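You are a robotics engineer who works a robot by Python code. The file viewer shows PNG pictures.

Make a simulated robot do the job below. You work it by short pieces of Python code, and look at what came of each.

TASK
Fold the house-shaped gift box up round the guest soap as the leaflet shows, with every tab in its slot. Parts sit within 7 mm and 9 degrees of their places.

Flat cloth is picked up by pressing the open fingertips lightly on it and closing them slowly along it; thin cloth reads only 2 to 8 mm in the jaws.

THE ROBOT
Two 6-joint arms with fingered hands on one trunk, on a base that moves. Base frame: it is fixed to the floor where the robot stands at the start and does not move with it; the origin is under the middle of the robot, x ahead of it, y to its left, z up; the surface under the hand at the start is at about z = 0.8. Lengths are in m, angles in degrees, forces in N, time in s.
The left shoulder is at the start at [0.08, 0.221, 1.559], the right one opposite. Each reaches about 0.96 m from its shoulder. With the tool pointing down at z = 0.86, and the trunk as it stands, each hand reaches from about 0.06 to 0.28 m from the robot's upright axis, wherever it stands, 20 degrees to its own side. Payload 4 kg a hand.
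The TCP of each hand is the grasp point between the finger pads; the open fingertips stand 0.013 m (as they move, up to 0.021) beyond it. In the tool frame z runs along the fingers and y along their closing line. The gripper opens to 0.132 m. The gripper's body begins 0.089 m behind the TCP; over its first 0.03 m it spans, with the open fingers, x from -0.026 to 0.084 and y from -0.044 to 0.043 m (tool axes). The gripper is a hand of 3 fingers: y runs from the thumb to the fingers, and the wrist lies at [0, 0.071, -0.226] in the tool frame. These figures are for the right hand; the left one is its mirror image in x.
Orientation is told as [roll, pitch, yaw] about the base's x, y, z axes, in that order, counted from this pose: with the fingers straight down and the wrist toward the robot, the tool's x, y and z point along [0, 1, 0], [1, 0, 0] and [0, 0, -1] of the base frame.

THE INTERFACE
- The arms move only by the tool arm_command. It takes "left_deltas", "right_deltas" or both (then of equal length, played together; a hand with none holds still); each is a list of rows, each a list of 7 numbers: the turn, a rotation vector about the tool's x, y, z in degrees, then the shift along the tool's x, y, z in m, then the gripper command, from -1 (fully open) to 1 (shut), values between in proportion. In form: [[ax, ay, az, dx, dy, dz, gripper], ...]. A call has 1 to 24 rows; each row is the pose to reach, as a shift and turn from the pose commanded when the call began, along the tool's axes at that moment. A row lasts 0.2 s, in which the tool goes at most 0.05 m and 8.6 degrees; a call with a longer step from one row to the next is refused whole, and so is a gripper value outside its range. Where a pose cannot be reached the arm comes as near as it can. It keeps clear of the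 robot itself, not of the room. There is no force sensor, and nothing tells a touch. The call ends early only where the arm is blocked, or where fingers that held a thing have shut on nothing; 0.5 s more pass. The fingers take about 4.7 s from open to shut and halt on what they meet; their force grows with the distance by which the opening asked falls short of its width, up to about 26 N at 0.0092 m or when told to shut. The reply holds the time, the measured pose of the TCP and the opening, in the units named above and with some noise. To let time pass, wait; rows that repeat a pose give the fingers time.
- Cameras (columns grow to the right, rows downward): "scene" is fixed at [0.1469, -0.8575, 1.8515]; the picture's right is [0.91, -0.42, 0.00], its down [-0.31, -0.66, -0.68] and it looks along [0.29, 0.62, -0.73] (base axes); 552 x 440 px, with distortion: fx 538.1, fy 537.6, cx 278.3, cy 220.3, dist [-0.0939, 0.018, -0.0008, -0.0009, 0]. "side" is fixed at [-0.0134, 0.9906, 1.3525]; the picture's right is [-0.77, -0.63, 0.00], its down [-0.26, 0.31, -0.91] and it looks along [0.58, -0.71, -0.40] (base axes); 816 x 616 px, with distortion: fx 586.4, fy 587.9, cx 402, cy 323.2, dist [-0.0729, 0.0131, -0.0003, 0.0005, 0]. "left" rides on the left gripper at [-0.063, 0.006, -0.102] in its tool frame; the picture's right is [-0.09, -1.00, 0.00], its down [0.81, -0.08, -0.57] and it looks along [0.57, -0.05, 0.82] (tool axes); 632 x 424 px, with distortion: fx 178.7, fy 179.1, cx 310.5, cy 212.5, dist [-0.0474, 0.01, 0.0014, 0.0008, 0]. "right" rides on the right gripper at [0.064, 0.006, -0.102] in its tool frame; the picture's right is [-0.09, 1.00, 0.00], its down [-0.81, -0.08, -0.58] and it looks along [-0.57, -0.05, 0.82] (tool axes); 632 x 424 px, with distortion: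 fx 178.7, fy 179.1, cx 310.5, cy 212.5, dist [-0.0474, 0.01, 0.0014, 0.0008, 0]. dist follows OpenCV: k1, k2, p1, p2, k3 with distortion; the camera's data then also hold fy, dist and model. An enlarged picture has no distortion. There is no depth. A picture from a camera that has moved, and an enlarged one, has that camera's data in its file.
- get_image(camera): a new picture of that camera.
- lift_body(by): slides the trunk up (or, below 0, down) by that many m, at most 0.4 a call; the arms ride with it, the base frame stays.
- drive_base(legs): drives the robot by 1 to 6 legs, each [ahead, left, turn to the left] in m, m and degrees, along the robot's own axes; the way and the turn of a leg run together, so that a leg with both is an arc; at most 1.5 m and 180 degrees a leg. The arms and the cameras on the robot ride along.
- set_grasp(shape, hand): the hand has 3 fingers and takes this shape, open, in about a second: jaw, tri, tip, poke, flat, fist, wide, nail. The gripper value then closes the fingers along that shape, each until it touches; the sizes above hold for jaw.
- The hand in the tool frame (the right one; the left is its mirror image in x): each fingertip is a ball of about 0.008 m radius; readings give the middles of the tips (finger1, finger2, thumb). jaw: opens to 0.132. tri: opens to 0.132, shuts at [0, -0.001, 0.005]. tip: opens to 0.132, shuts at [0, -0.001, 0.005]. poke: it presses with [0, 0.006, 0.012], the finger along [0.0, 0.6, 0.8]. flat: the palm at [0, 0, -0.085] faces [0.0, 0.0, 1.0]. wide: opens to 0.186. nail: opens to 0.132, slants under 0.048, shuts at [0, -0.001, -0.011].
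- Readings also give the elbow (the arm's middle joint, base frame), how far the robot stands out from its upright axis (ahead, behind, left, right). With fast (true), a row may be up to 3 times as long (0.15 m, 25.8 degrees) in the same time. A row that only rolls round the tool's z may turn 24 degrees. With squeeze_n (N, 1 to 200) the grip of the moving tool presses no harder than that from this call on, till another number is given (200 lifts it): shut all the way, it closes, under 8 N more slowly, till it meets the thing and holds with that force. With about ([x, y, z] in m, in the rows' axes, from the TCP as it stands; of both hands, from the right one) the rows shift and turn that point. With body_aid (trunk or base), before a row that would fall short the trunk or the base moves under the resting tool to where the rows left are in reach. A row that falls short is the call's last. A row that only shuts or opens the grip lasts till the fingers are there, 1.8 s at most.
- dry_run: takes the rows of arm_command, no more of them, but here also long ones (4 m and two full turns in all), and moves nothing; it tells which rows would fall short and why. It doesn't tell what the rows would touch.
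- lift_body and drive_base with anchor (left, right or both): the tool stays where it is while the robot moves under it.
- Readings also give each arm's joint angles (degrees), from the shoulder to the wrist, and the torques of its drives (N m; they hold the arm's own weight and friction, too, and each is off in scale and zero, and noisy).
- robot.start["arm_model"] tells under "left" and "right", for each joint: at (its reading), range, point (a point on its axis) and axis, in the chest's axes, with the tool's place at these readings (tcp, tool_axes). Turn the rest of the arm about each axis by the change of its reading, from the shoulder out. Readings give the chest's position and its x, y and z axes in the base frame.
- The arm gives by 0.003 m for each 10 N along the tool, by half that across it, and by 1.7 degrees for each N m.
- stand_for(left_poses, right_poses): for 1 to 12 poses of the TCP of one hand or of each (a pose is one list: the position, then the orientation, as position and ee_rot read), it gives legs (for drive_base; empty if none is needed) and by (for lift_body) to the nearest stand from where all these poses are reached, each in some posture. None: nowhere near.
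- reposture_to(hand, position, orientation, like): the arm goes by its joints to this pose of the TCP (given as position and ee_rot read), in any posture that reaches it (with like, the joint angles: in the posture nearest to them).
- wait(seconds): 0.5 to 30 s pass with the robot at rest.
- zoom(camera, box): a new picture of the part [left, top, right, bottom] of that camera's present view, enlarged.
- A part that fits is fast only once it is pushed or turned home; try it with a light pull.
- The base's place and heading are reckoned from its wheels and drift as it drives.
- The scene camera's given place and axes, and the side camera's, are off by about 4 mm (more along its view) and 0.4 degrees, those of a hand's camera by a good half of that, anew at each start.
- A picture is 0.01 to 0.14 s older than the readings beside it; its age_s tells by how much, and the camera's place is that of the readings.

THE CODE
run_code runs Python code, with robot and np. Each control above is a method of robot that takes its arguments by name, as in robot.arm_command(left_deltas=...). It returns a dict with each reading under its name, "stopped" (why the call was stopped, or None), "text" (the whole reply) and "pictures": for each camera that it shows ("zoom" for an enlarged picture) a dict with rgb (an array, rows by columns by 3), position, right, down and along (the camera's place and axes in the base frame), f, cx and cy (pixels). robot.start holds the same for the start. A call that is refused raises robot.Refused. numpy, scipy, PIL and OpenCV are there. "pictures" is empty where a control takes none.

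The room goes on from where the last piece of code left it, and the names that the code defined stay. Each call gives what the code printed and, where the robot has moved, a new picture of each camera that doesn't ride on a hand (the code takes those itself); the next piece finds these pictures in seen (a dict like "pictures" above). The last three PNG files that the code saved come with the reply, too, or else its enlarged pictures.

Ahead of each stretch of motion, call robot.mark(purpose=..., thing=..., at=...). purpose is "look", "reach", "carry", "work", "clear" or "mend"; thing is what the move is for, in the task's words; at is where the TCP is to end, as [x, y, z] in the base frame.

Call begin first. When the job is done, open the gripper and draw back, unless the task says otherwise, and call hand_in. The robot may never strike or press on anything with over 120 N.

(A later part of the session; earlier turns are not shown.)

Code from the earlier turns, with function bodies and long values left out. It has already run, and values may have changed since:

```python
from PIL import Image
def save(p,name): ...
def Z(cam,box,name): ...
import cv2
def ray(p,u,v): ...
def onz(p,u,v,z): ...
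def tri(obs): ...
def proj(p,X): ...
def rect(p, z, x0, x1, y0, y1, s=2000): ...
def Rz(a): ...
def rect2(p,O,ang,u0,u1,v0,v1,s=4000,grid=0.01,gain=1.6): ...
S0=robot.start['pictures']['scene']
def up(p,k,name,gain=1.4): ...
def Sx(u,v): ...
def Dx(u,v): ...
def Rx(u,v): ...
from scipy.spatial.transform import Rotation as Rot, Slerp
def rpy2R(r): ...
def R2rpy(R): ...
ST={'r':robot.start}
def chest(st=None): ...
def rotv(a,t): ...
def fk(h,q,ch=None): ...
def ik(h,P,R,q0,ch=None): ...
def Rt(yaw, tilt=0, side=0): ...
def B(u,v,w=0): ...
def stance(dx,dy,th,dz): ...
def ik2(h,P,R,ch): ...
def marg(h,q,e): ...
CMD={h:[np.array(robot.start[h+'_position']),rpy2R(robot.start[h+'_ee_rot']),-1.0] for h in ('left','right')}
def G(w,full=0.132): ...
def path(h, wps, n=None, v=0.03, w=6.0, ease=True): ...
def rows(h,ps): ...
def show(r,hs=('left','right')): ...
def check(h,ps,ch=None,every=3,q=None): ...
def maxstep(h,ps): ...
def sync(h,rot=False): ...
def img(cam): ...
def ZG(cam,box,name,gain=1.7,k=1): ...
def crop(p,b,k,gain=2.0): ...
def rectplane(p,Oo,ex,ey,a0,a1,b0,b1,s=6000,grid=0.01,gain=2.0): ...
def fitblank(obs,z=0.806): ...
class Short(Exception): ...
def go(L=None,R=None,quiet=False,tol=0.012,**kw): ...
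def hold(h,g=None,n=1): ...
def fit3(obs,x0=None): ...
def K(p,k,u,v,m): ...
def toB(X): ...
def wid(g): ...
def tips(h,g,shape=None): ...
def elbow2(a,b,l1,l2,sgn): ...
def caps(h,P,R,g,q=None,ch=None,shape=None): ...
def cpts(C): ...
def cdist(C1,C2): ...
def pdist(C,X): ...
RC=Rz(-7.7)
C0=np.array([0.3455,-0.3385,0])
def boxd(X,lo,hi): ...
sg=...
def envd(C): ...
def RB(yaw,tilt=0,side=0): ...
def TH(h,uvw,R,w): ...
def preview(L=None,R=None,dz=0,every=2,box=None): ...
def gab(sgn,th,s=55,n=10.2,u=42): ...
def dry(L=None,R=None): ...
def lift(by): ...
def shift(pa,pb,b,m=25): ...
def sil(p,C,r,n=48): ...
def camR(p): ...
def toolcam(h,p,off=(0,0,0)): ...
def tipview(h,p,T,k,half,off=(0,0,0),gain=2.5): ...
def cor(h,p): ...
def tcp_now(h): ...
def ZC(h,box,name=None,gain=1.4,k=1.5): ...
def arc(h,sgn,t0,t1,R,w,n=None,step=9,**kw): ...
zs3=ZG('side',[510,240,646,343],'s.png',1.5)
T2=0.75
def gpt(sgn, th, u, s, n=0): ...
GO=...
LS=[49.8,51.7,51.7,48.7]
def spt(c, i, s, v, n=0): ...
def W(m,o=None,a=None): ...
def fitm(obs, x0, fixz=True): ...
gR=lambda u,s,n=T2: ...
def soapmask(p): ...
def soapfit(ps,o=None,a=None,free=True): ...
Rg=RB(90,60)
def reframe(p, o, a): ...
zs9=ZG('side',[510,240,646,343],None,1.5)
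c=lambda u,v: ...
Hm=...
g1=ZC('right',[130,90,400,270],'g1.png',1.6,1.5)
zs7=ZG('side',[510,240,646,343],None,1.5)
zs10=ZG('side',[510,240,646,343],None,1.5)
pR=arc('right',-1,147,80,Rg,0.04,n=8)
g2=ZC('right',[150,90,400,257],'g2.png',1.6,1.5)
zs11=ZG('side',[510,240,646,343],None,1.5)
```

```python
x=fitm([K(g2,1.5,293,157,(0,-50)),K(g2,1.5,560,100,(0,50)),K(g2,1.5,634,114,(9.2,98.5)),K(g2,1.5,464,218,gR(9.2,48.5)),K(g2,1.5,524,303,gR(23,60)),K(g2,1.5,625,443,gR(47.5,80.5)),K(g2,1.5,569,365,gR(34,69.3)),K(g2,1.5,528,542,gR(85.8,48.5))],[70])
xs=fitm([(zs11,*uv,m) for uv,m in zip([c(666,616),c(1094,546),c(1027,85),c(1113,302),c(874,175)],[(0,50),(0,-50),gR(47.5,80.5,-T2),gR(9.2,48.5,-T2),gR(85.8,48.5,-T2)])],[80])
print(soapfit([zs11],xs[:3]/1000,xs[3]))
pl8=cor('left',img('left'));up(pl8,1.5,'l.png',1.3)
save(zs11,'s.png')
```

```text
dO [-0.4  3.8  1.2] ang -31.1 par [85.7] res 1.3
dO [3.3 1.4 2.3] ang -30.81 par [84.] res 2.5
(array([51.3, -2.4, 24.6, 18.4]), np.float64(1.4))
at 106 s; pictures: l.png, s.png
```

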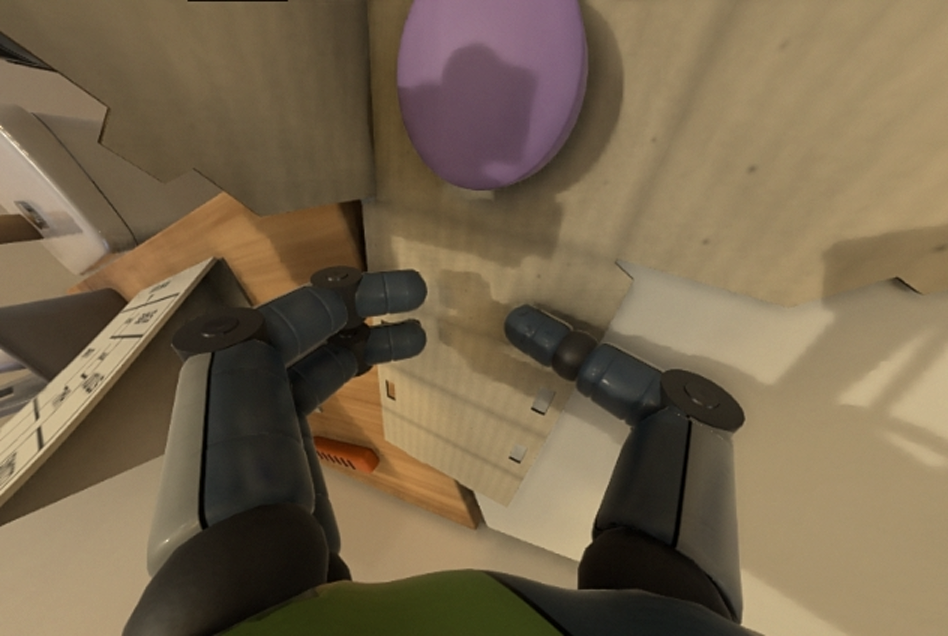

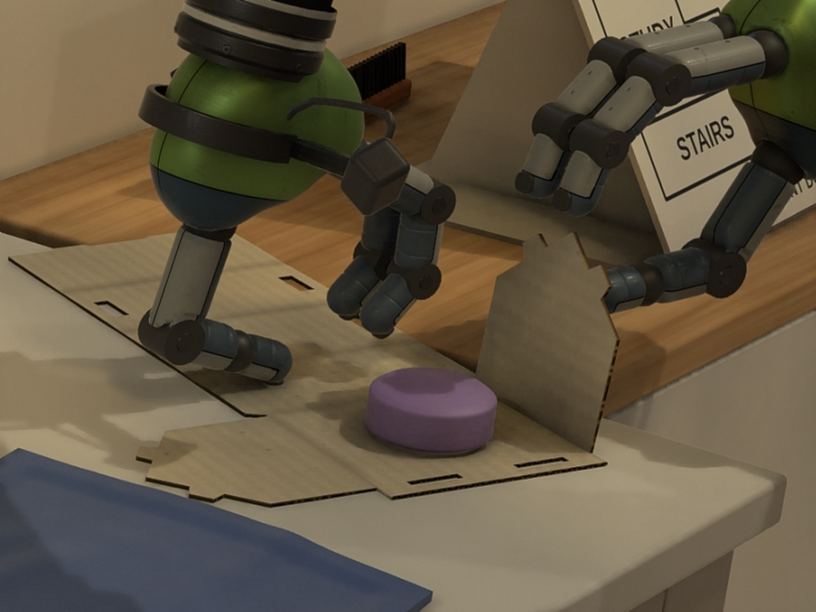

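```python
O=B(-0.4,4.0,0);ang=-30.95
def FI(h,uvw,R,w): return (B(*uvw)-R@tips(h,G(w))[1],R,G(w))
def poly_pts(poly,step=2.5):
    P=np.array(poly,np.float32);lo,hi=P.min(0),P.max(0)
    pts=[(a,b) for a in np.arange(lo[0],hi[0],step) for b in np.arange(lo[1],hi[1],step) if cv2.pointPolygonTest(P,(float(a),float(b)),False)>=0]
    for i in range(len(P)):
        a,b=P[i],P[(i+1)%len(P)];pts+=[tuple(a+(b-a)*t) for t in np.linspace(0,1,int(np.linalg.norm(b-a)/step)+2)]
    return np.array(pts)
GP=poly_pts(GO)
def gcloud(sgn,th): return np.array([gpt(sgn,th,u,s) for u,s in GP])
def scloud(c,panels=range(4)): return np.array([spt(c,i,s,v) for i in panels for s in np.linspace(0,LS[i],14) for v in np.linspace(-57.6,57.6,30)])
SOAPC=np.array([(47.6+r*np.cos(t),r*np.sin(t),z) for t in np.linspace(0,6.28,50) for r,z in ((24.5,3),(24.5,10),(24.5,17),(22,19),(15,19),(7,19))])
Rp=RB(90,40)
w1=FI('right',(47.5,-33,64),Rp,0.04)
w2=(B(*gpt(-1,50,47.5,56.5)),Rp,G(0.0))
pR=path('right',[FI('right',(46,-34,88),RB(90,48),0.04),w1,(B(*gpt(-1,62,47.5,57)),Rp,G(0.02)),w2],n=16)
preview(R=pR,every=1,box=W(gcloud(-1,85)))
```

```text
0 L[ 42. -15. -81. -80.] e0 R[112.  19. -94. -76.] e0 LR(40, fingp, fing) L((-5.5), thumb, counter) R((41.9), thumb, counter) sign121 boxL((24.2), fingm) boxR((8.5), thumb)
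1 L[ 42. -15. -81. -80.] e0 R[113.  16. -95. -74.] e0 LR(38, fingp, fing) L((-5.5), thumb, counter) R((41.7), thumb, counter) sign123 boxL((24.2), fingm) boxR((8.1), thumb)
2 L[ 42. -15. -81. -80.] e0 R[113.  13. -96. -71.] e0 LR(35, fingp, fing) L((-5.5), thumb, counter) R((40.0), thumb, counter) sign126 boxL((24.2), fingm) boxR((8.0), thumb)
3 L[ 42. -15. -81. -80.] e0 R[114.   8. -99. -67.] e0 LR(32, fingp, fing) L((-5.5), thumb, counter) R((36.3), thumb, counter) sign129 boxL((24.2), fingm) boxR((9.2), thumb)
4 L[ 42. -15. -81. -80.] e0 R[ 112.    3. -100.  -65.] e0 LR(30, fingp, fing) L((-5.5), thumb, counter) R((23.8), thumb, counter) sign128 boxL((24.2), fingm) boxR((12.4), fingm)
5 L[ 42. -15. -81. -80.] e0 R[ 111.   -0. -101.  -64.] e0 LR(30, fingm, fing) L((-5.5), thumb, counter) R((18.3), thumb, counter) sign127 boxL((24.2), fingm) boxR((7.7), fingm)
6 L[ 42. -15. -81. -80.] e0 R[ 111.   -0. -101.  -65.] e0 LR(31, fingm, fing) L((-5.5), thumb, counter) R((19.8), thumb, counter) sign126 boxL((24.2), fingm) boxR((3.2), fingm)
7 L[ 42. -15. -81. -80.] e0 R[ 111.   -0. -101.  -65.] e0 LR(33, fingm, fing) L((-5.5), thumb, counter) R((21.6), thumb, counter) sign124 boxL((24.2), fingm) boxR((-3.0), fing)
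8 L[ 42. -15. -81. -80.] e0 R[ 112.   -0. -101.  -66.] e0 LR(36, fingm, fing) L((-5.5), thumb, counter) R((23.7), thumb, counter) sign123 boxL((24.2), fingm) boxR((-7.8), fing)
9 L[ 42. -15. -81. -80.] e0 R[ 112.   -0. -101.  -67.] e0 LR(39, fingm, fing) L((-5.5), thumb, counter) R((25.6), thumb, counter) sign123 boxL((24.2), fingm) boxR((-3.9), fing)
10 L[ 42. -15. -81. -80.] e0 R[ 112.   -0. -101.  -68.] e0 LR(42, fingm, fing) L((-5.5), thumb, counter) R((26.8), thumb, counter) sign122 boxL((24.2), fingm) boxR((0.7), fing)
11 L[ 42. -15. -81. -80.] e0 R[ 112.   -0. -100.  -68.] e0 LR(45, fingm, fing) L((-5.5), thumb, counter) R((27.2), thumb, counter) sign121 boxL((24.2), fingm) boxR((5.2), fing)
12 L[ 42. -15. -81. -80.] e0 R[ 112.   -0. -100.  -68.] e0 LR(47, fingm, fing) L((-5.5), thumb, counter) R((26.9), thumb, counter) sign120 boxL((24.2), fingm) boxR((9.4), fing)
13 L[ 42. -15. -81. -80.] e0 R[ 111.   -0. -100.  -69.] e0 LR(49, fingm, fing) L((-5.5), thumb, counter) R((26.3), thumb, counter) sign119 boxL((24.2), fingm) boxR((12.4), fing)
14 L[ 42. -15. -81. -80.] e0 R[ 111.   -0. -100.  -69.] e0 LR(50, fingm, fing) L((-5.5), thumb, counter) R((25.9), thumb, counter) sign118 boxL((24.2), fingm) boxR((14.0), fing)
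15 L[ 42. -15. -81. -80.] e0 R[ 111.   -0. -100.  -69.] e0 LR(51, fingm, fing) L((-5.5), thumb, counter) R((25.7), thumb, counter) sign118 boxL((24.2), fingm) boxR((14.5), fing)
at 106 s; pictures: none, as the robot has not moved
```

```python
robot.mark(purpose='reach',thing='gift box right gable',at=w2[0].tolist())
pR=pR+[pR[-1]]
dry(R=pR);go(R=pR,squeeze_n=15)
g1=ZC('right',[150,90,400,290],'g1.png',1.6,1.5)
zs12=ZG('side',[510,240,646,343],'s.png',1.5)
```

```text
NOTE ["right joints allow a turn about the tool's z of: [30.0, -80.0]"]
right [0.4258, -0.3578, 0.8465] [0.2, -40.0, 58.9] w 0.0 err mm [-0.1  0.5  1.2] deg 0.15 
   q [9.9, -11.9, 0.0, 111.1, 0.1, -99.4, -68.9] tq [0.78, 2.9, -1.07, 8.45, -0.17, -0.26, -0.1] 
   tips [[0.0124, 0.007, 0.0052], [-0.0122, 0.006, 0.005], [0.0011, -0.0072, 0.0031]]
t 109.9 stopped None chest [0.0014, -0.1641, 1.4212]
at 110 s; pictures: scene, side, g1.png, s.png
```

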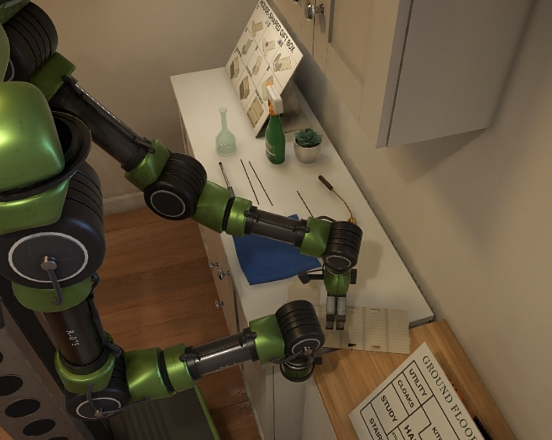

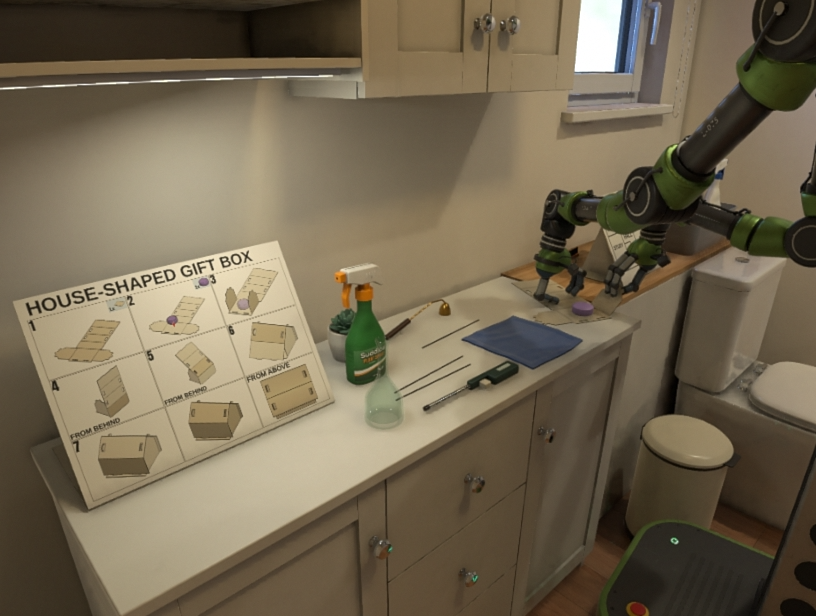

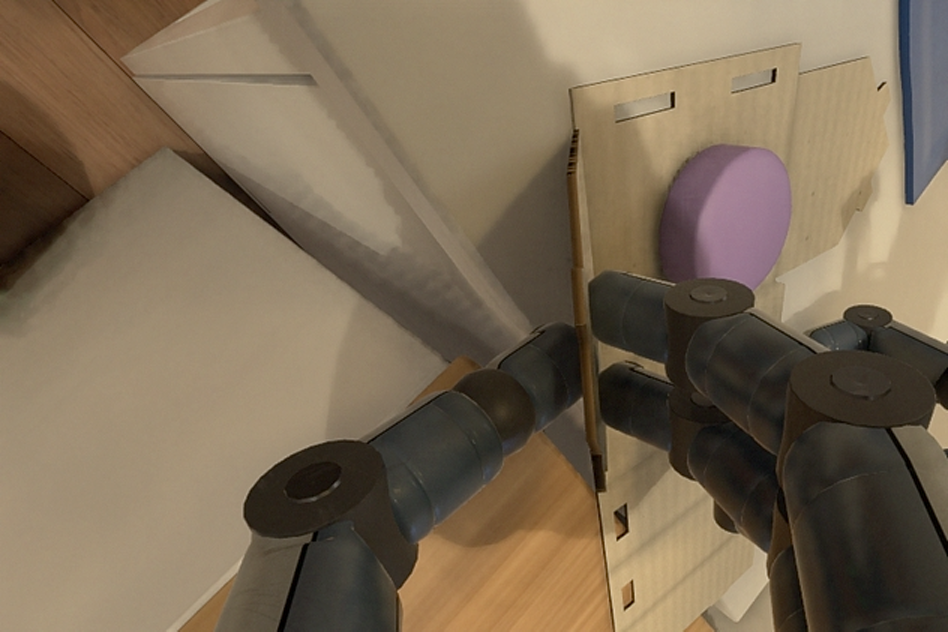

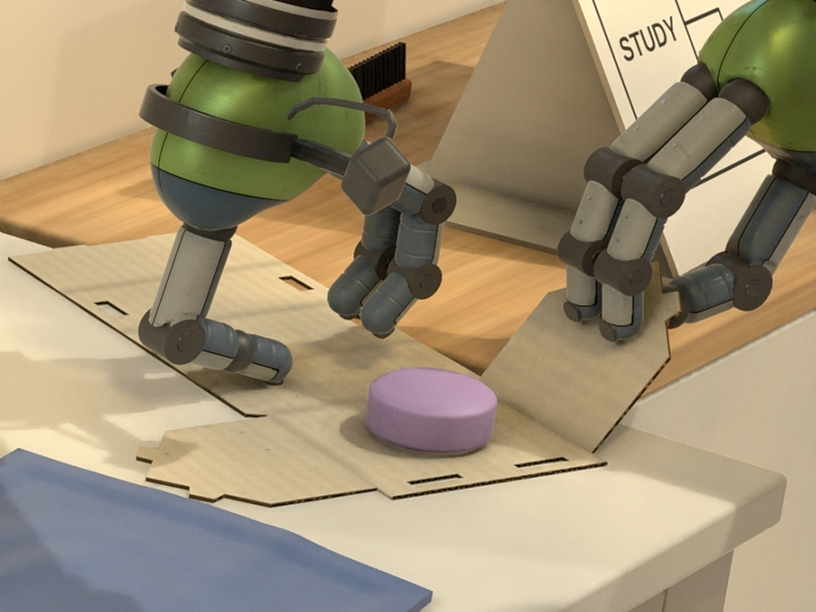

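```python
def pitched(pose,deg,u0):
    # front-up for deg>0, about the line u=u0 on the card
    ax=Rz(ang)@np.array([0,1.,0]);Rr=rotv(ax,np.radians(deg));c=B(u0,0,-1.5)
    return (c+Rr@(pose[0]-c),Rr@pose[1],pose[2])
def pcloud(X,deg,u0):
    ax=Rz(ang)@np.array([0,1.,0]);Rr=rotv(ax,np.radians(deg));c=B(u0,0,-1.5);return c+(X-c)@Rr.T
FLOORC=np.array([(u,v,0) for u in np.linspace(0,87,25) for v in np.linspace(-50,50,28)])
pin=tuple(CMD['right'])
print(toB(pitched((B(0,0,0),np.eye(3),0),13,87)[0]))
L40=RB(-90,40)
n=14
pL=path('left',[TH('left',(120,36,28),RB(-90,27),0.03),TH('left',(70,88,42),RB(-90,35),0.03),TH('left',(0,97,36),L40,0.03),TH('left',(-8,96,10),L40,0.03)],n=n)
pR=[pitched(pin,d,87) for d in np.interp(np.arange(n),[0,6,n-1],[0,0,13])]
bx=W(np.vstack([FLOORC,SOAPC,gcloud(1,0)]))
for i in range(0,n): print(i,pdist(caps('left',*pL[i]),pcloud(bx,np.interp(i,[0,6,n-1],[0,0,13]),87)),end=' ')
print();preview(pL,pR,every=3)
```

```text
[ 2.5672  0.     19.5323]
0 (np.float64(24.2), 'thumb') 1 (np.float64(29.4), 'thumb') 2 (np.float64(34.7), 'thumb') 3 (np.float64(33.9), 'thumb') 4 (np.float64(33.1), 'thumb') 5 (np.float64(33.5), 'thumb') 6 (np.float64(33.8), 'thumb') 7 (np.float64(31.9), 'thumb') 8 (np.float64(28.3), 'thumb') 9 (np.float64(22.8), 'thumb') 10 (np.float64(19.5), 'thumb') 11 (np.float64(11.9), 'thumb') 12 (np.float64(9.4), 'thumb') 13 (np.float64(11.4), 'thumb') 
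0 L[ 43. -15. -82. -81.] e0 R[ 111.   -0. -100.  -69.] e0 LR(51, fingm, fing) L((-1.9), thumb, counter) R((25.7), thumb, counter) sign118
3 L[ 54. -11. -88. -87.] e0 R[ 111.   -0. -100.  -69.] e0 LR(65, fingm, fingm) L((24.5), thumb, counter) R((25.7), thumb, counter) sign118
6 L[ 68.  -5. -92. -95.] e0 R[ 111.   -0. -100.  -69.] e0 LR(101, fingm, fingp) L((31.4), thumb, counter) R((25.7), thumb, counter) sign118
9 L[ 80.  -1. -96. -98.] e0 R[ 108.    2. -105.  -70.] e0 LR(115, fingm, fingm) L((27.8), thumb, counter) R((28.6), thumb, ledge) sign109
12 L[ 81.   0. -93. -99.] e0 R[ 105.    4. -111.  -71.] e0 LR(116, fingm, fing) L((3.3), thumb, counter) R((30.9), thumb, ledge) sign98
13 L[ 80.   0. -92. -99.] e0 R[ 103.    4. -113.  -71.] e0 LR(116, fingm, fing) L((-0.6), thumb, counter) R((31.7), thumb, ledge) sign95
at 110 s; pictures: none, as the robot has not moved
```

```python
import inspect
def envd(C):
    best=(9,)
    for n,p,r in cpts(C):
        X=(p-C0)@RC
        for nm,lo,hi in (('counter',[0,0,0],[.42,1.2,.8013]),('ledge',[.094,-1,0],[.44,-.018,.8013]),('wall',[.432,-2,0],[1,2,3]),('cab',[.215,.05,1.30],[1,1.2,3])):
            d=boxd(X,lo,hi).min()-r
            if d<best[0]: best=(d,n,nm)
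    s=pdist(C,sg)
    return (round(best[0]*1000,1),)+best[1:],('sign',)+s
def rolled(pose,deg,v0):
    ax=Rz(ang)@np.array([1.,0,0]);Rr=rotv(ax,np.radians(deg));c=B(0,v0,-T2)
    return (c+Rr@(pose[0]-c),Rr@pose[1],pose[2])
pR=[pitched(rolled(pin,d*5/13,-50),d,87) for d in np.interp(np.arange(n),[0,6,n-1],[0,0,13])]
preview(pL,pR,every=13)
robot.mark(purpose='reach',thing='gift box left gable',at=pL[-1][0].tolist())
dry(pL,pR);go(pL,pR)
g1=ZC('right',[230,70,450,230],'g1.png',1.6,1.5)
gl=ZC('left',[150,60,500,294],'gl.png',1.4,1.5)
zs13=ZG('side',[510,240,646,343],'s.png',1.5)
```

```text
0 L[ 43. -15. -82. -81.] e0 R[ 111.   -0. -100.  -69.] e0 LR(51, fingm, fing) L((1.2), thumb, counter) R((28.6), thumb, counter) sign118
13 L[ 80.   0. -92. -99.] e0 R[ 103.    8. -109.  -73.] e0 LR(119, fingm, fing) L((2.5), thumb, counter) R((31.5), thumb, ledge) sign91
NOTE ["left joints allow a turn about the tool's z of: [70.0, -40.0]", "right joints allow a turn about the tool's z of: [10.0, -90.0]"]
left [0.4565, -0.1971, 0.818] [0.4, -40.0, -121.2] w 0.0298 err mm [-1.9 -1.  -1.1] deg 0.31 
   q [-22.9, 11.7, 0.0, 80.5, 0.0, -91.7, -98.2] tq [0.25, 8.85, -0.98, 6.2, 0.01, 0.06, 0.11] 
   tips [[-0.0126, 0.0239, -0.0103], [0.0118, 0.0249, -0.0099], [-0.0003, -0.0242, -0.0116]]
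right [0.4341, -0.3659, 0.8499] [18.0, -43.6, 46.5] w 0.0 err mm [1.4 0.7 0.1] deg 0.11 
   q [16.9, -4.9, 0.0, 103.0, 8.5, -109.2, -73.3] tq [0.76, 6.1, -1.23, 7.71, 0.27, -0.23, -0.02] 
   tips [[0.0115, 0.006, 0.0056], [-0.012, 0.0082, 0.0051], [0.0011, -0.0072, 0.0031]]
t 113.3 stopped None chest [0.0028, -0.1642, 1.4213]
at 113 s; pictures: scene, side, g1.png, gl.png, s.png
```

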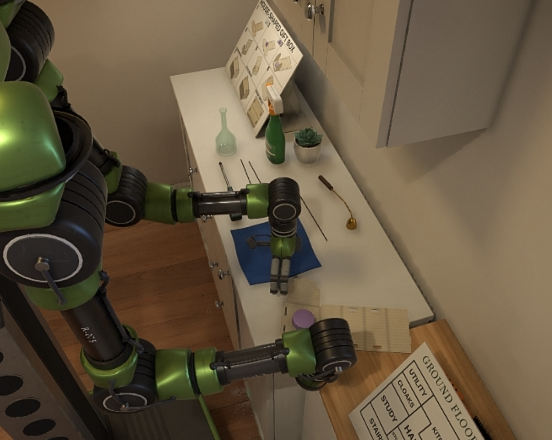

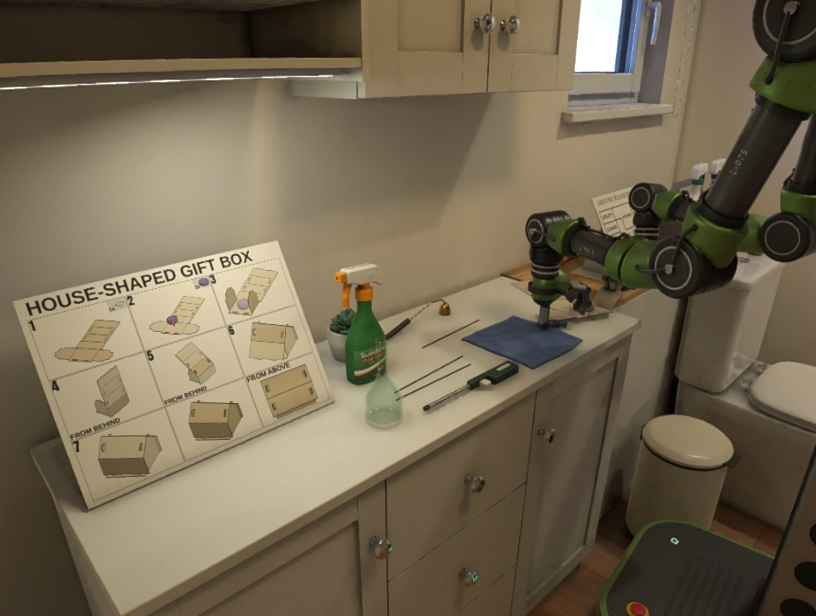

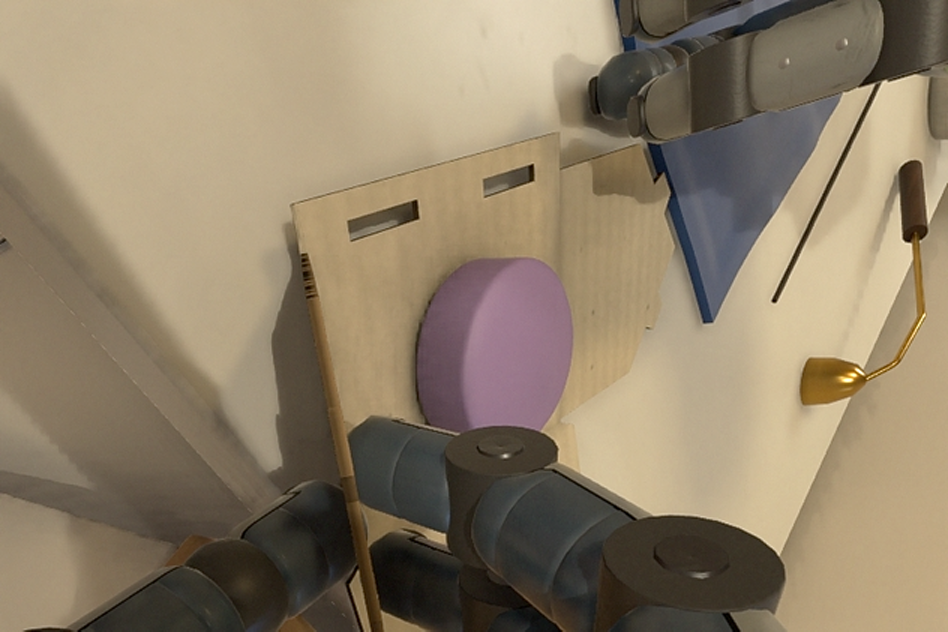

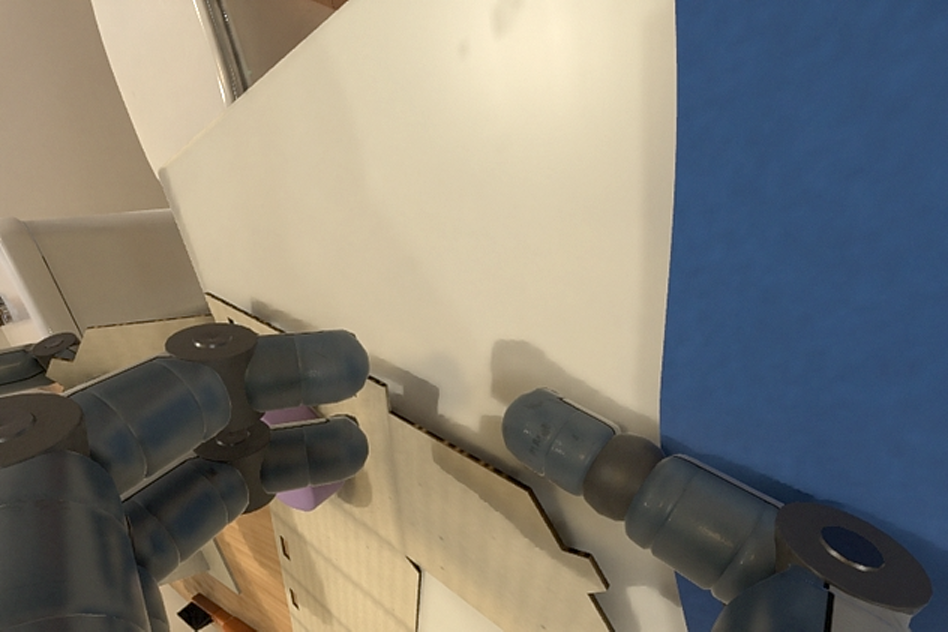

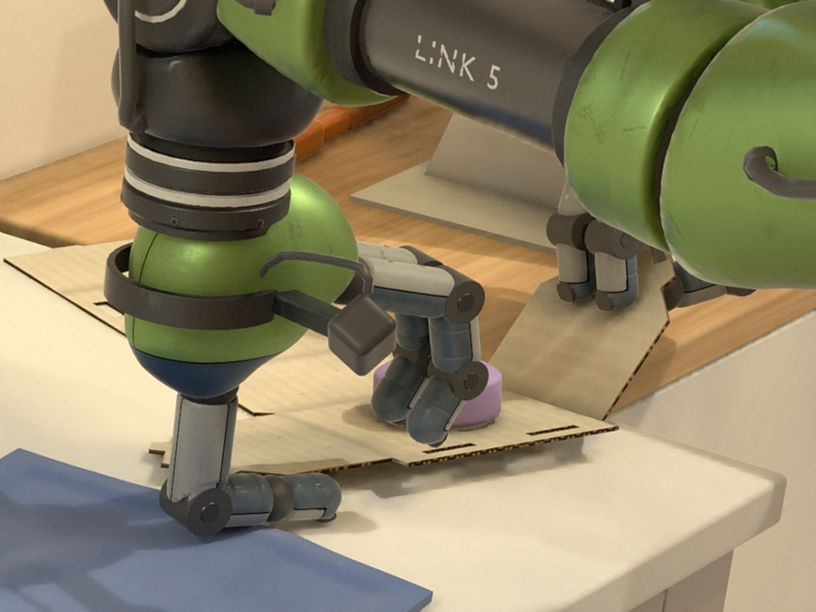

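```python
def KK(p,k,u,v): return K(p,k,u,v,None)[:3]
for nm,a_,b_ in [('eave',(640,145),(528,490)),('hinge front',(561,169),(389,414)),('floor FL',(558,133),(386,386)),('floor FR',(291,205),(206,294))]:
    X,e=tri([KK(g1,1.5,*a_),KK(gl,1.5,*b_)]);print(nm,toB(X).round(1),e)
X,e=tri([KK(g1,1.5,626,87),KK(gl,1.5,537,425)]);print('thumb',toB(X).round(1),e)
print('thumb by reading',toB(tcp_now('left')+L40@tips('left',G(.03))[0]).round(1))
# side camera: rise of the floor's corners
for nm,uv0,uv1,m in [('FL',(392,498),(409,464),(0,50,0)),('FR',(606,463),(619,428),(0,-50,0))]:
    J=np.array([(proj(zs13,B(*(np.array(m)+d)))-proj(zs13,B(*m)))[0] for d in np.eye(3)]).T
    d=np.array(uv1)-uv0-J[:,0]*2.3;print(nm,'dv,dw',np.linalg.solve(J[:,1:],d).round(1))
```

```text
eave [ 9.6 98.1 10.4] [0.5, 0.5]
hinge front [11.  49.9 10.3] [0.1, 0.1]
floor FL [ 1.5 48.9 11. ] [0.2, 0.2]
floor FR [  5.  -53.5  10.6] [0.5, 0.5]
thumb [-7.9 95.2  8.5] [0.6, 0.6]
thumb by reading [-8.  96.   8.6]
FL dv,dw [-7.7 12.5]
FR dv,dw [-5.7 13.5]
at 113 s; pictures: none, as the robot has not moved
```

```python
def spin(pose,deg):
    c=pose[0]+pose[1]@np.array([0,0,.0045]);R=pose[1]@Rot.from_euler('x',-deg,degrees=True).as_matrix()
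    return (c-R@np.array([0,0,.0045]),R,pose[2])
cur=tuple(CMD['right'])
pR=[spin(pitched(cur,6*f,87),4*f) for f in (.2,.5,.8,1)]
preview(R=pR,every=3)
robot.mark(purpose='work',thing='gift box, tip it up',at=pR[-1][0].tolist())
dry(R=pR);go(R=pR)
g1=ZC('right',[230,70,450,230],'g1.png',1.6,1.5)
gl=ZC('left',[150,60,500,294],'gl.png',1.4,1.5)
zs13=ZG('side',[510,240,646,343],'s.png',1.5)
```

```text
0 L[ 80.   0. -92. -99.] e0 R[ 102.    9. -110.  -73.] e0 LR(120, fingm, fing) L((2.5), thumb, counter) R((31.9), thumb, ledge) sign89
3 L[ 80.   0. -92. -99.] e0 R[  98.   13. -113.  -74.] e0 LR(121, fingm, fing) L((2.5), thumb, counter) R((33.7), thumb, ledge) sign79
NOTE ["right joints allow a turn about the tool's z of: [0.0, -100.0]"]
right [0.4386, -0.369, 0.8532] [27.3, -45.5, 38.5] w 0.0 err mm [1.6 0.5 0.8] deg 0.41 
   q [19.7, -1.9, 0.0, 98.1, 13.5, -112.2, -73.7] tq [0.74, 7.32, -1.18, 7.85, 0.31, -0.3, 0.09] 
   tips [[0.0115, 0.006, 0.0056], [-0.012, 0.0082, 0.0051], [0.0011, -0.0072, 0.0031]]
t 114.5 stopped None chest [0.0028, -0.1643, 1.4213]
at 114 s; pictures: scene, side, g1.png, gl.png, s.png
```

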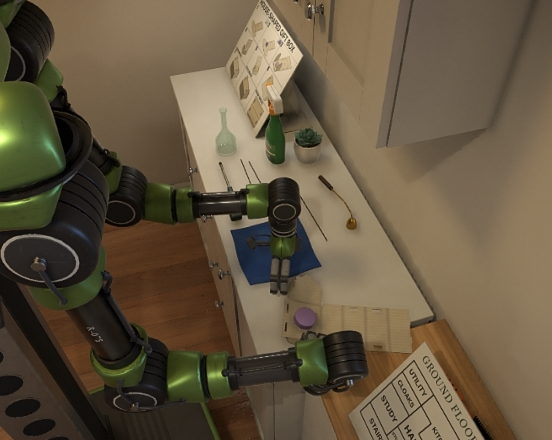

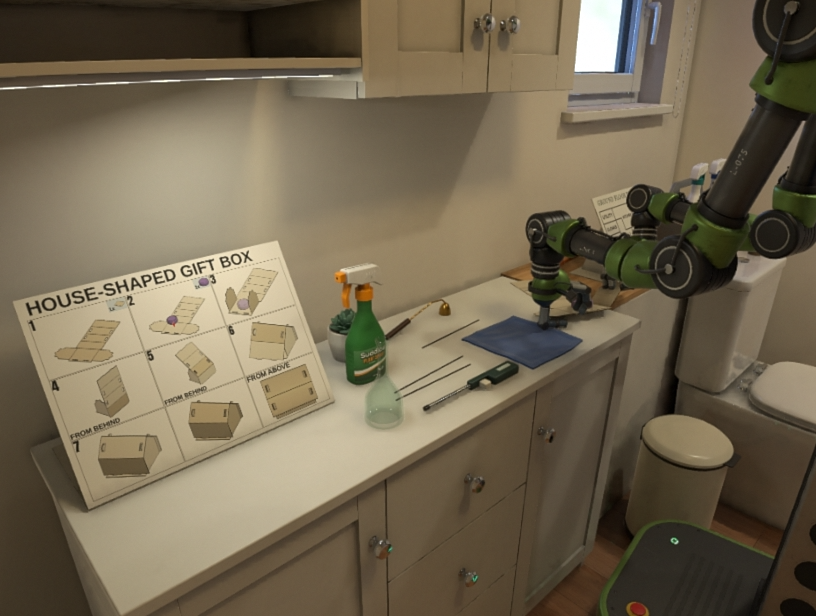

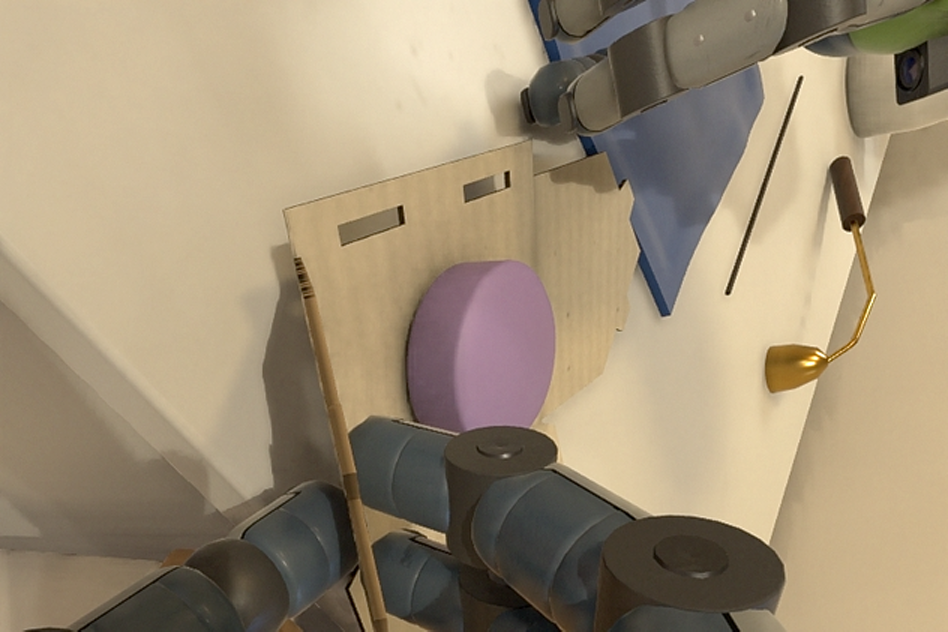

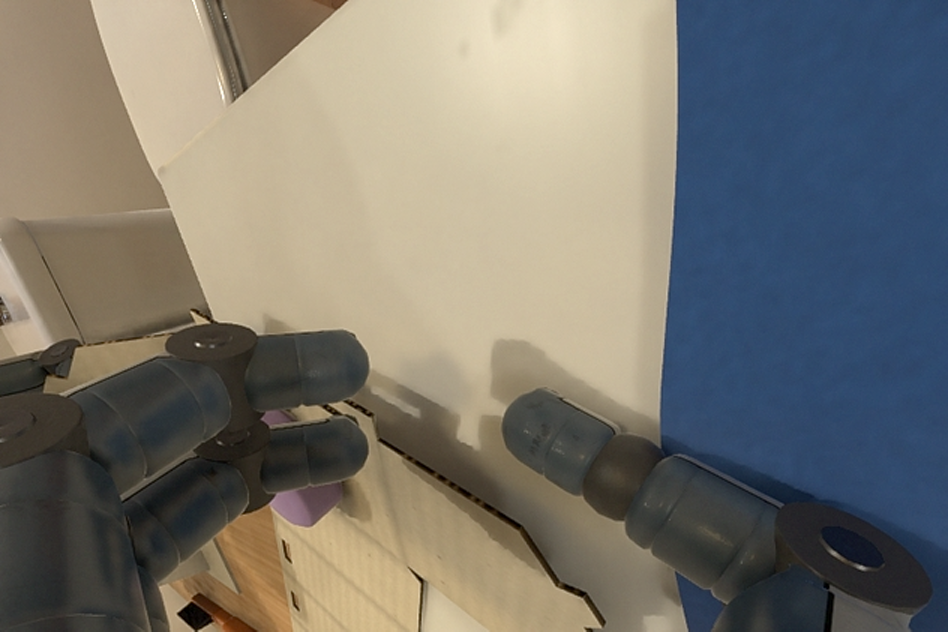

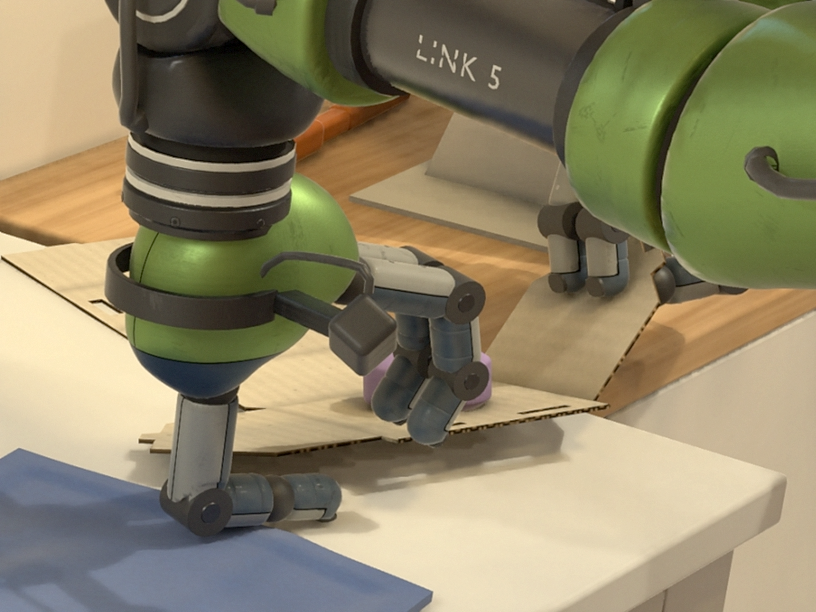

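```python
for nm,a_,b_ in [('eave',(607,152),(519,531)),('hinge front',(535,174),(379,442)),('floor FL',(532,140),(372,418)),('floor FR',(283,210),(191,312))]:
    X,e=tri([KK(g1,1.5,*a_),KK(gl,1.5,*b_)]);print(nm,toB(X).round(1),e)
L45=RB(-90,45)
bx=pcloud(W(np.vstack([FLOORC,SOAPC,gcloud(1,0)])+[2.5,0,0]),14,89.5)
pL=path('left',[TH('left',(10,95,9.5),L40,0.03),TH('left',(22,92,9.5),RB(-90,41),0.03)],n=6)
for p_ in pL:
    C=caps('left',*p_);print(pdist(C[:2],bx),pdist(C[2:],bx))
```

```text
eave [ 14.4 101.5  18.6] [0.1, 0.1]
hinge front [14.8 53.6 18. ] [0.5, 0.5]
floor FL [ 6.  52.5 19.9] [0.4, 0.4]
floor FR [  8.5 -50.5  19.2] [1.5, 1.5]
(np.float64(12.0), 'thumb') (np.float64(11.5), 'fing')
(np.float64(6.5), 'thumb') (np.float64(12.4), 'fing')
(np.float64(1.6), 'thumb') (np.float64(13.3), 'fing')
(np.float64(-1.0), 'thumb') (np.float64(11.2), 'fing')
(np.float64(-3.3), 'thumb') (np.float64(10.9), 'fing')
(np.float64(-4.7), 'thumb') (np.float64(11.3), 'fing')
at 114 s; pictures: none, as the robot has not moved
```

```python
robot.mark(purpose='reach',thing='gift box left gable',at=TH('left',(40,96,15),L40,0.03)[0].tolist())
pL=path('left',[TH('left',(15,97.5,9.5),L40,0.03),TH('left',(23,95,13),RB(-90,42),0.03),TH('left',(27,95,15),RB(-90,44),0.03),TH('left',(42,98,15),L45,0.03)],n=17)
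cur2=tuple(CMD['right'])
back=[spin(pitched(cur,6*f,87),4*f) for f in (.75,.4,0)]+[pitched(rolled(pin,d*5/13,-50),d,87) for d in (10,7,4,1.5,0)]
pR=[cur2]*9+back
for p_ in pL: print(toB(p_[0]+p_[1]@tips('left',p_[2])[0]).round(0),end=' ')
dry(pL,pR);go(pL,pR)
g1=ZC('right',[230,70,450,230],'g1.png',1.6,1.5)
gl=ZC('left',[150,60,500,294],'gl.png',1.4,1.5)
zs13=ZG('side',[510,240,646,343],'s.png',1.5)
```

```text
[-7. 96. 10.] [-5. 97. 10.] [-2. 97. 10.] [ 3. 98. 10.] [ 7. 98. 10.] [11. 98. 10.] [15. 98. 10.] [19. 96. 10.] [22. 95. 12.] [24. 95. 14.] [26. 95. 15.] [28. 95. 15.] [31. 96. 15.] [35. 96. 15.] [39. 97. 15.] [41. 98. 15.] [42. 98. 15.] NOTE ["left joints allow a turn about the tool's z of: [70.0, -70.0]", "right joints allow a turn about the tool's z of: [30.0, -80.0]"]
left [0.5007, -0.2191, 0.8246] [0.0, -44.9, -121.0] w 0.0298 err mm [-1.9  0.5 -1.8] deg 0.11 
   q [-21.2, 20.8, 0.0, 67.3, 4.8, -88.9, -100.0] tq [0.43, 11.68, -0.89, 5.63, 0.04, 0.02, 0.11] 
   tips [[-0.0126, 0.0239, -0.0103], [0.0118, 0.0249, -0.0099], [-0.0003, -0.0242, -0.0116]]
right [0.4272, -0.357, 0.8472] [0.4, -40.0, 58.7] w 0.0 err mm [1.3 1.3 1.9] deg 0.32 
   q [10.0, -12.0, 0.0, 111.4, 0.1, -99.4, -68.8] tq [-0.5, 3.26, -1.14, 8.16, -0.05, -0.04, 0.06] 
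   tips [[0.0123, 0.007, 0.0048], [-0.0121, 0.0073, 0.0042], [0.0011, -0.0072, 0.0031]]
t 118.3 stopped None chest [0.0026, -0.1642, 1.4213]
at 118 s; pictures: scene, side, g1.png, gl.png, s.png
```

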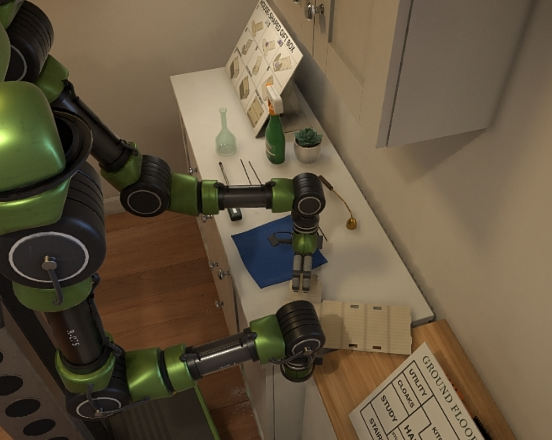

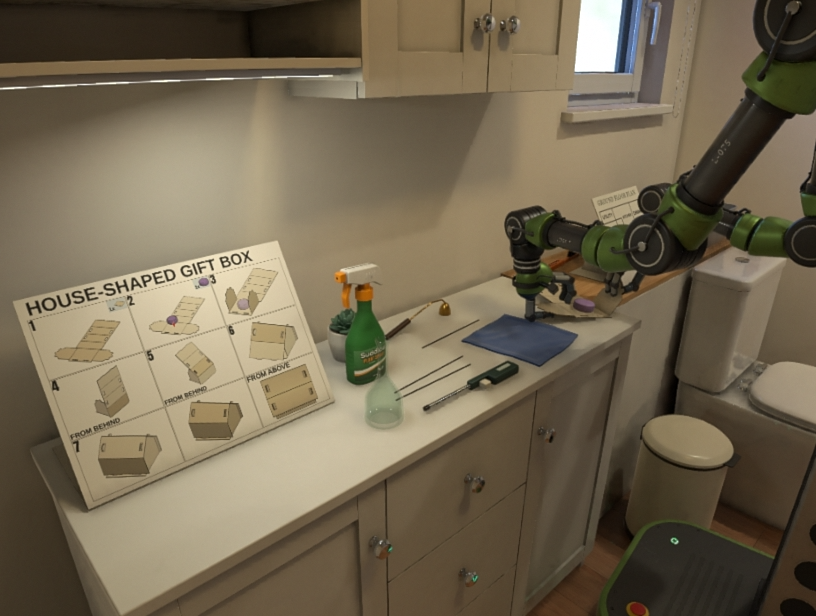

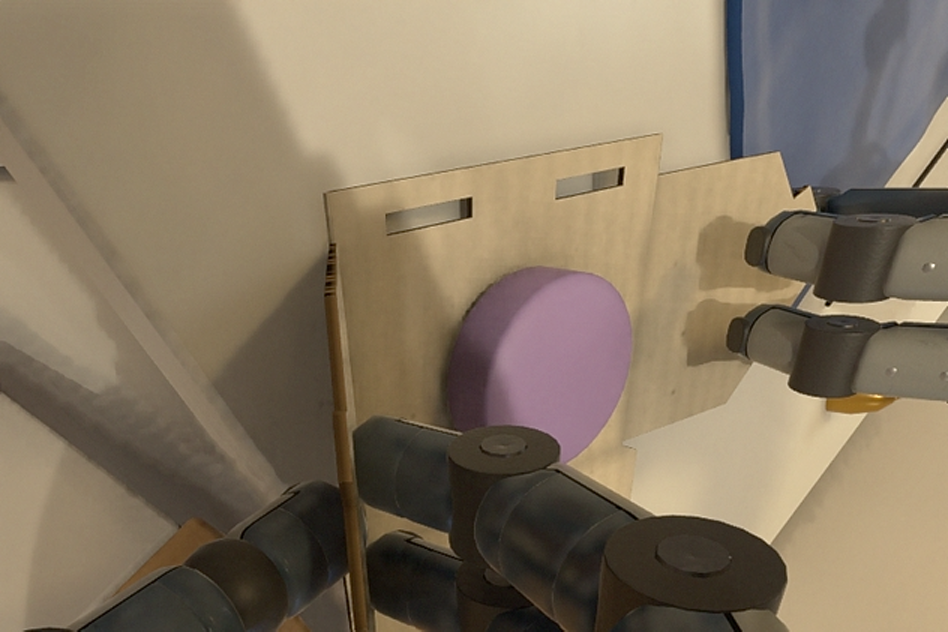

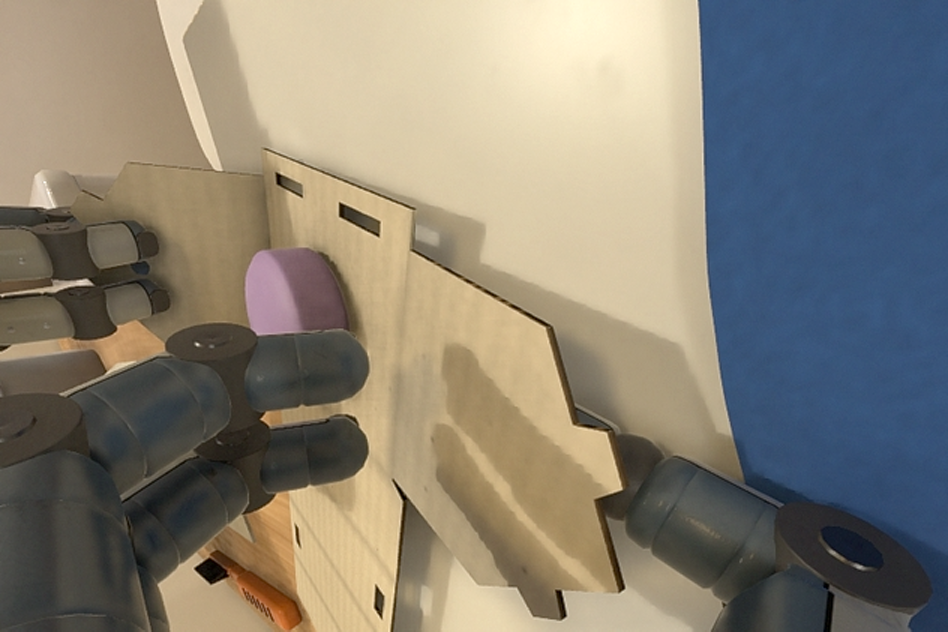

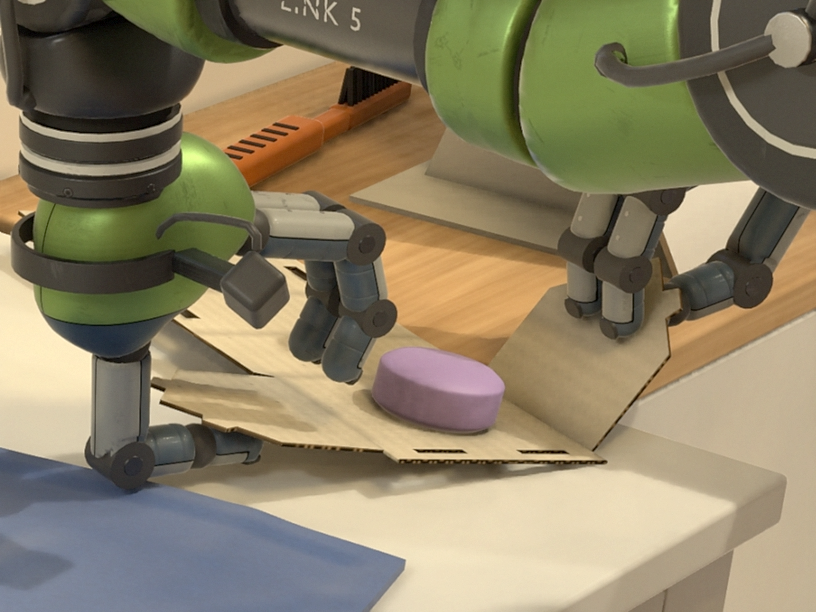

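```python
sc=seen['scene']
for a_,b_ in [((249.5,284),(261,288)),((321,265),(327,262)),((231,230),(231,235))]: print('cloth corner moved',((onz(sc,*b_,.81)-onz(S0,*a_,.81))*1000).round(0))
for nm,a_,b_ in [('eave',(780,152),(546,328)),('hinge front',(658,175),(411,251)),('floor FL',(661,134),(412,211)),('floor FR',(324,193),(263,150))]:
    X,e=tri([KK(g1,1.5,*a_),KK(gl,1.5,*b_)]);print(nm,toB(X).round(1),e)
Rh=RB(90,50)
pR=path('right',[(B(*gpt(-1,60,47.5,57)),Rp,G(0.02)),FI('right',(47.5,-40,64),Rp,0.04),FI('right',(110,-38,66),RB(90,45),0.04),TH('right',(158,-16,24),Rh,0.04),TH('right',(160,-10,5),Rh,0.04)],n=22)
preview(R=pR,every=2,box=W(gcloud(-1,80)))
print('--')
preview([TH('left',gab(1,t),L45,0.03) for t in (30,60,90,120,137)],[pR[-1]]*5,every=1,box=W(gcloud(-1,85)))
for t in (30,60,90,120,137): print(t,pdist(caps('left',*TH('left',gab(1,t),L45,0.03))[1:],W(gcloud(1,t))))
```

```text
cloth corner moved [ 20. -22.   0.]
cloth corner moved [18.  2.  0.]
cloth corner moved [ -6. -16.   0.]
eave [ 11.5 100.   24.9] [0.8, 0.8]
hinge front [11.6 53.2 13.9] [0.4, 0.4]
floor FL [ 2.3 52.5 13.7] [0.1, 0.1]
floor FR [  2.3 -47.9  -2.8] [0.5, 0.5]
0 L[  67.    5.  -89. -100.] e0 R[ 112.   -0. -100.  -69.] e0 LR(118, fingm, fing) L((7.5), thumb, counter) R((28.7), thumb, counter) sign118 boxL((107.5), fingm) boxR((10.0), fing)
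2 L[  67.    5.  -89. -100.] e0 R[ 112.   -0. -100.  -69.] e0 LR(115, fingm, fing) L((7.5), thumb, counter) R((29.1), thumb, counter) sign119 boxL((107.5), fingm) boxR((7.2), fing)
4 L[  67.    5.  -89. -100.] e0 R[ 112.   -0. -100.  -68.] e0 LR(109, fingm, fing) L((7.5), thumb, counter) R((29.4), thumb, counter) sign120 boxL((107.5), fingm) boxR((1.1), fing)
6 L[  67.    5.  -89. -100.] e0 R[ 112.   -0. -101.  -67.] e0 LR(101, fingm, fing) L((7.5), thumb, counter) R((28.5), thumb, counter) sign122 boxL((107.5), fingm) boxR((-6.1), fing)
8 L[  67.    5.  -89. -100.] e0 R[ 112.   -0. -101.  -67.] e0 LR(93, fingm, fing) L((7.5), thumb, counter) R((26.0), thumb, counter) sign124 boxL((107.5), fingm) boxR((-4.4), fing)
10 L[  67.    5.  -89. -100.] e0 R[ 112.   -0. -101.  -65.] e0 LR(83, fingm, fing) L((7.5), thumb, counter) R((23.2), thumb, counter) sign126 boxL((107.5), fingm) boxR((4.3), fingm)
12 L[  67.    5.  -89. -100.] e0 R[ 110.    1. -100.  -66.] e0 LR(79, fingm, fing) L((7.5), thumb, counter) R((21.8), thumb, ledge) sign117 boxL((107.5), fingm) boxR((5.8), fingm)
14 L[  67.    5.  -89. -100.] e0 R[103.   4. -98. -71.] e0 LR(86, fingm, fing) L((7.5), thumb, counter) R((19.4), thumb, ledge) sign70 boxL((107.5), fingm) boxR((19.0), fing)
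16 L[  67.    5.  -89. -100.] e0 R[ 96.   7. -95. -69.] e0 LR(79, fingm, fing) L((7.5), thumb, counter) R((19.6), thumb, ledge) sign55 boxL((107.5), fingm) boxR((44.6), thumb)
18 L[  67.    5.  -89. -100.] e0 R[ 90.   9. -93. -67.] e0 LR(80, fingm, fing) L((7.5), thumb, counter) R((16.6), thumb, counter) sign57 boxL((107.5), fingm) boxR((44.3), cam)
20 L[  67.    5.  -89. -100.] e0 R[ 86.   9. -90. -67.] e0 LR(82, fingm, fing) L((7.5), thumb, counter) R((0.4), thumb, counter) sign51 boxL((107.5), fingm) boxR((29.4), cam)
21 L[  67.    5.  -89. -100.] e0 R[ 86.   9. -89. -67.] e0 LR(82, fingm, fingm) L((7.5), thumb, counter) R((-2.5), thumb, counter) sign50 boxL((107.5), fingm) boxR((26.9), cam)
--
0 L[  67.    5.  -90. -101.] e0 R[ 86.   9. -89. -67.] e0 LR(85, fingm, fingm) L((11.2), thumb, counter) R((-2.5), thumb, counter) sign50 boxL((107.5), fingm) boxR((28.7), cam)
1 L[ 73.   5. -94. -99.] e0 R[ 86.   9. -89. -67.] e0 LR(81, fingm, fingm) L((35.0), thumb, counter) R((-2.5), thumb, counter) sign50 boxL((93.9), fingm) boxR((28.7), cam)
2 L[ 76.   5. -96. -95.] e0 R[ 86.   9. -89. -67.] e0 LR(75, fingm, fingp) L((47.5), thumb, counter) R((-2.5), thumb, counter) sign50 boxL((72.4), fingm) boxR((28.7), cam)
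3 L[ 76.   5. -96. -92.] e0 R[ 86.   9. -89. -67.] e0 LR(49, fingm, cam) L((45.2), thumb, counter) R((-2.5), thumb, counter) sign50 boxL((44.4), fing) boxR((28.7), cam)
4 L[ 75.   5. -94. -91.] e0 R[ 86.   9. -89. -67.] e0 LR(36, fingm, cam) L((37.5), thumb, counter) R((-2.5), thumb, counter) sign50 boxL((28.6), fing) boxR((28.7), cam)
30 (np.float64(28.6), 'fing')
60 (np.float64(29.4), 'fing')
90 (np.float64(19.4), 'fing')
120 (np.float64(14.6), 'fing')
137 (np.float64(18.3), 'fing')
at 118 s; pictures: none, as the robot has not moved
```

```python
robot.mark(purpose='reach',thing='gift box, hold it down',at=pR[-1][0].tolist())
dry(R=pR);go(R=pR)
g1=cor('right',img('right'));up(g1,1.5,'r.png',1.5)
gl=ZC('left',[150,60,500,294],'gl.png',1.4,1.5)
zs14=ZG('side',[510,240,646,343],'s.png',1.5)
```

```text
NOTE ["right joints allow a turn about the tool's z of: [250.0, -90.0]"]
right [0.5695, -0.3375, 0.8329] [0.2, -49.7, 59.1] w 0.0391 err mm [0.1 0.1 0.7] deg 0.38 
   q [8.4, 7.0, 0.0, 85.9, 9.0, -89.2, -67.4] tq [-0.38, 9.56, -0.62, 6.29, -0.14, 0.12, 0.13] 
   tips [[0.0119, 0.028, 0.0054], [-0.0119, 0.0283, 0.0059], [0.0002, -0.0263, 0.0019]]
t 123.3 stopped None chest [0.0029, -0.1642, 1.4213]
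at 123 s; pictures: scene, side, r.png, gl.png, s.png
```

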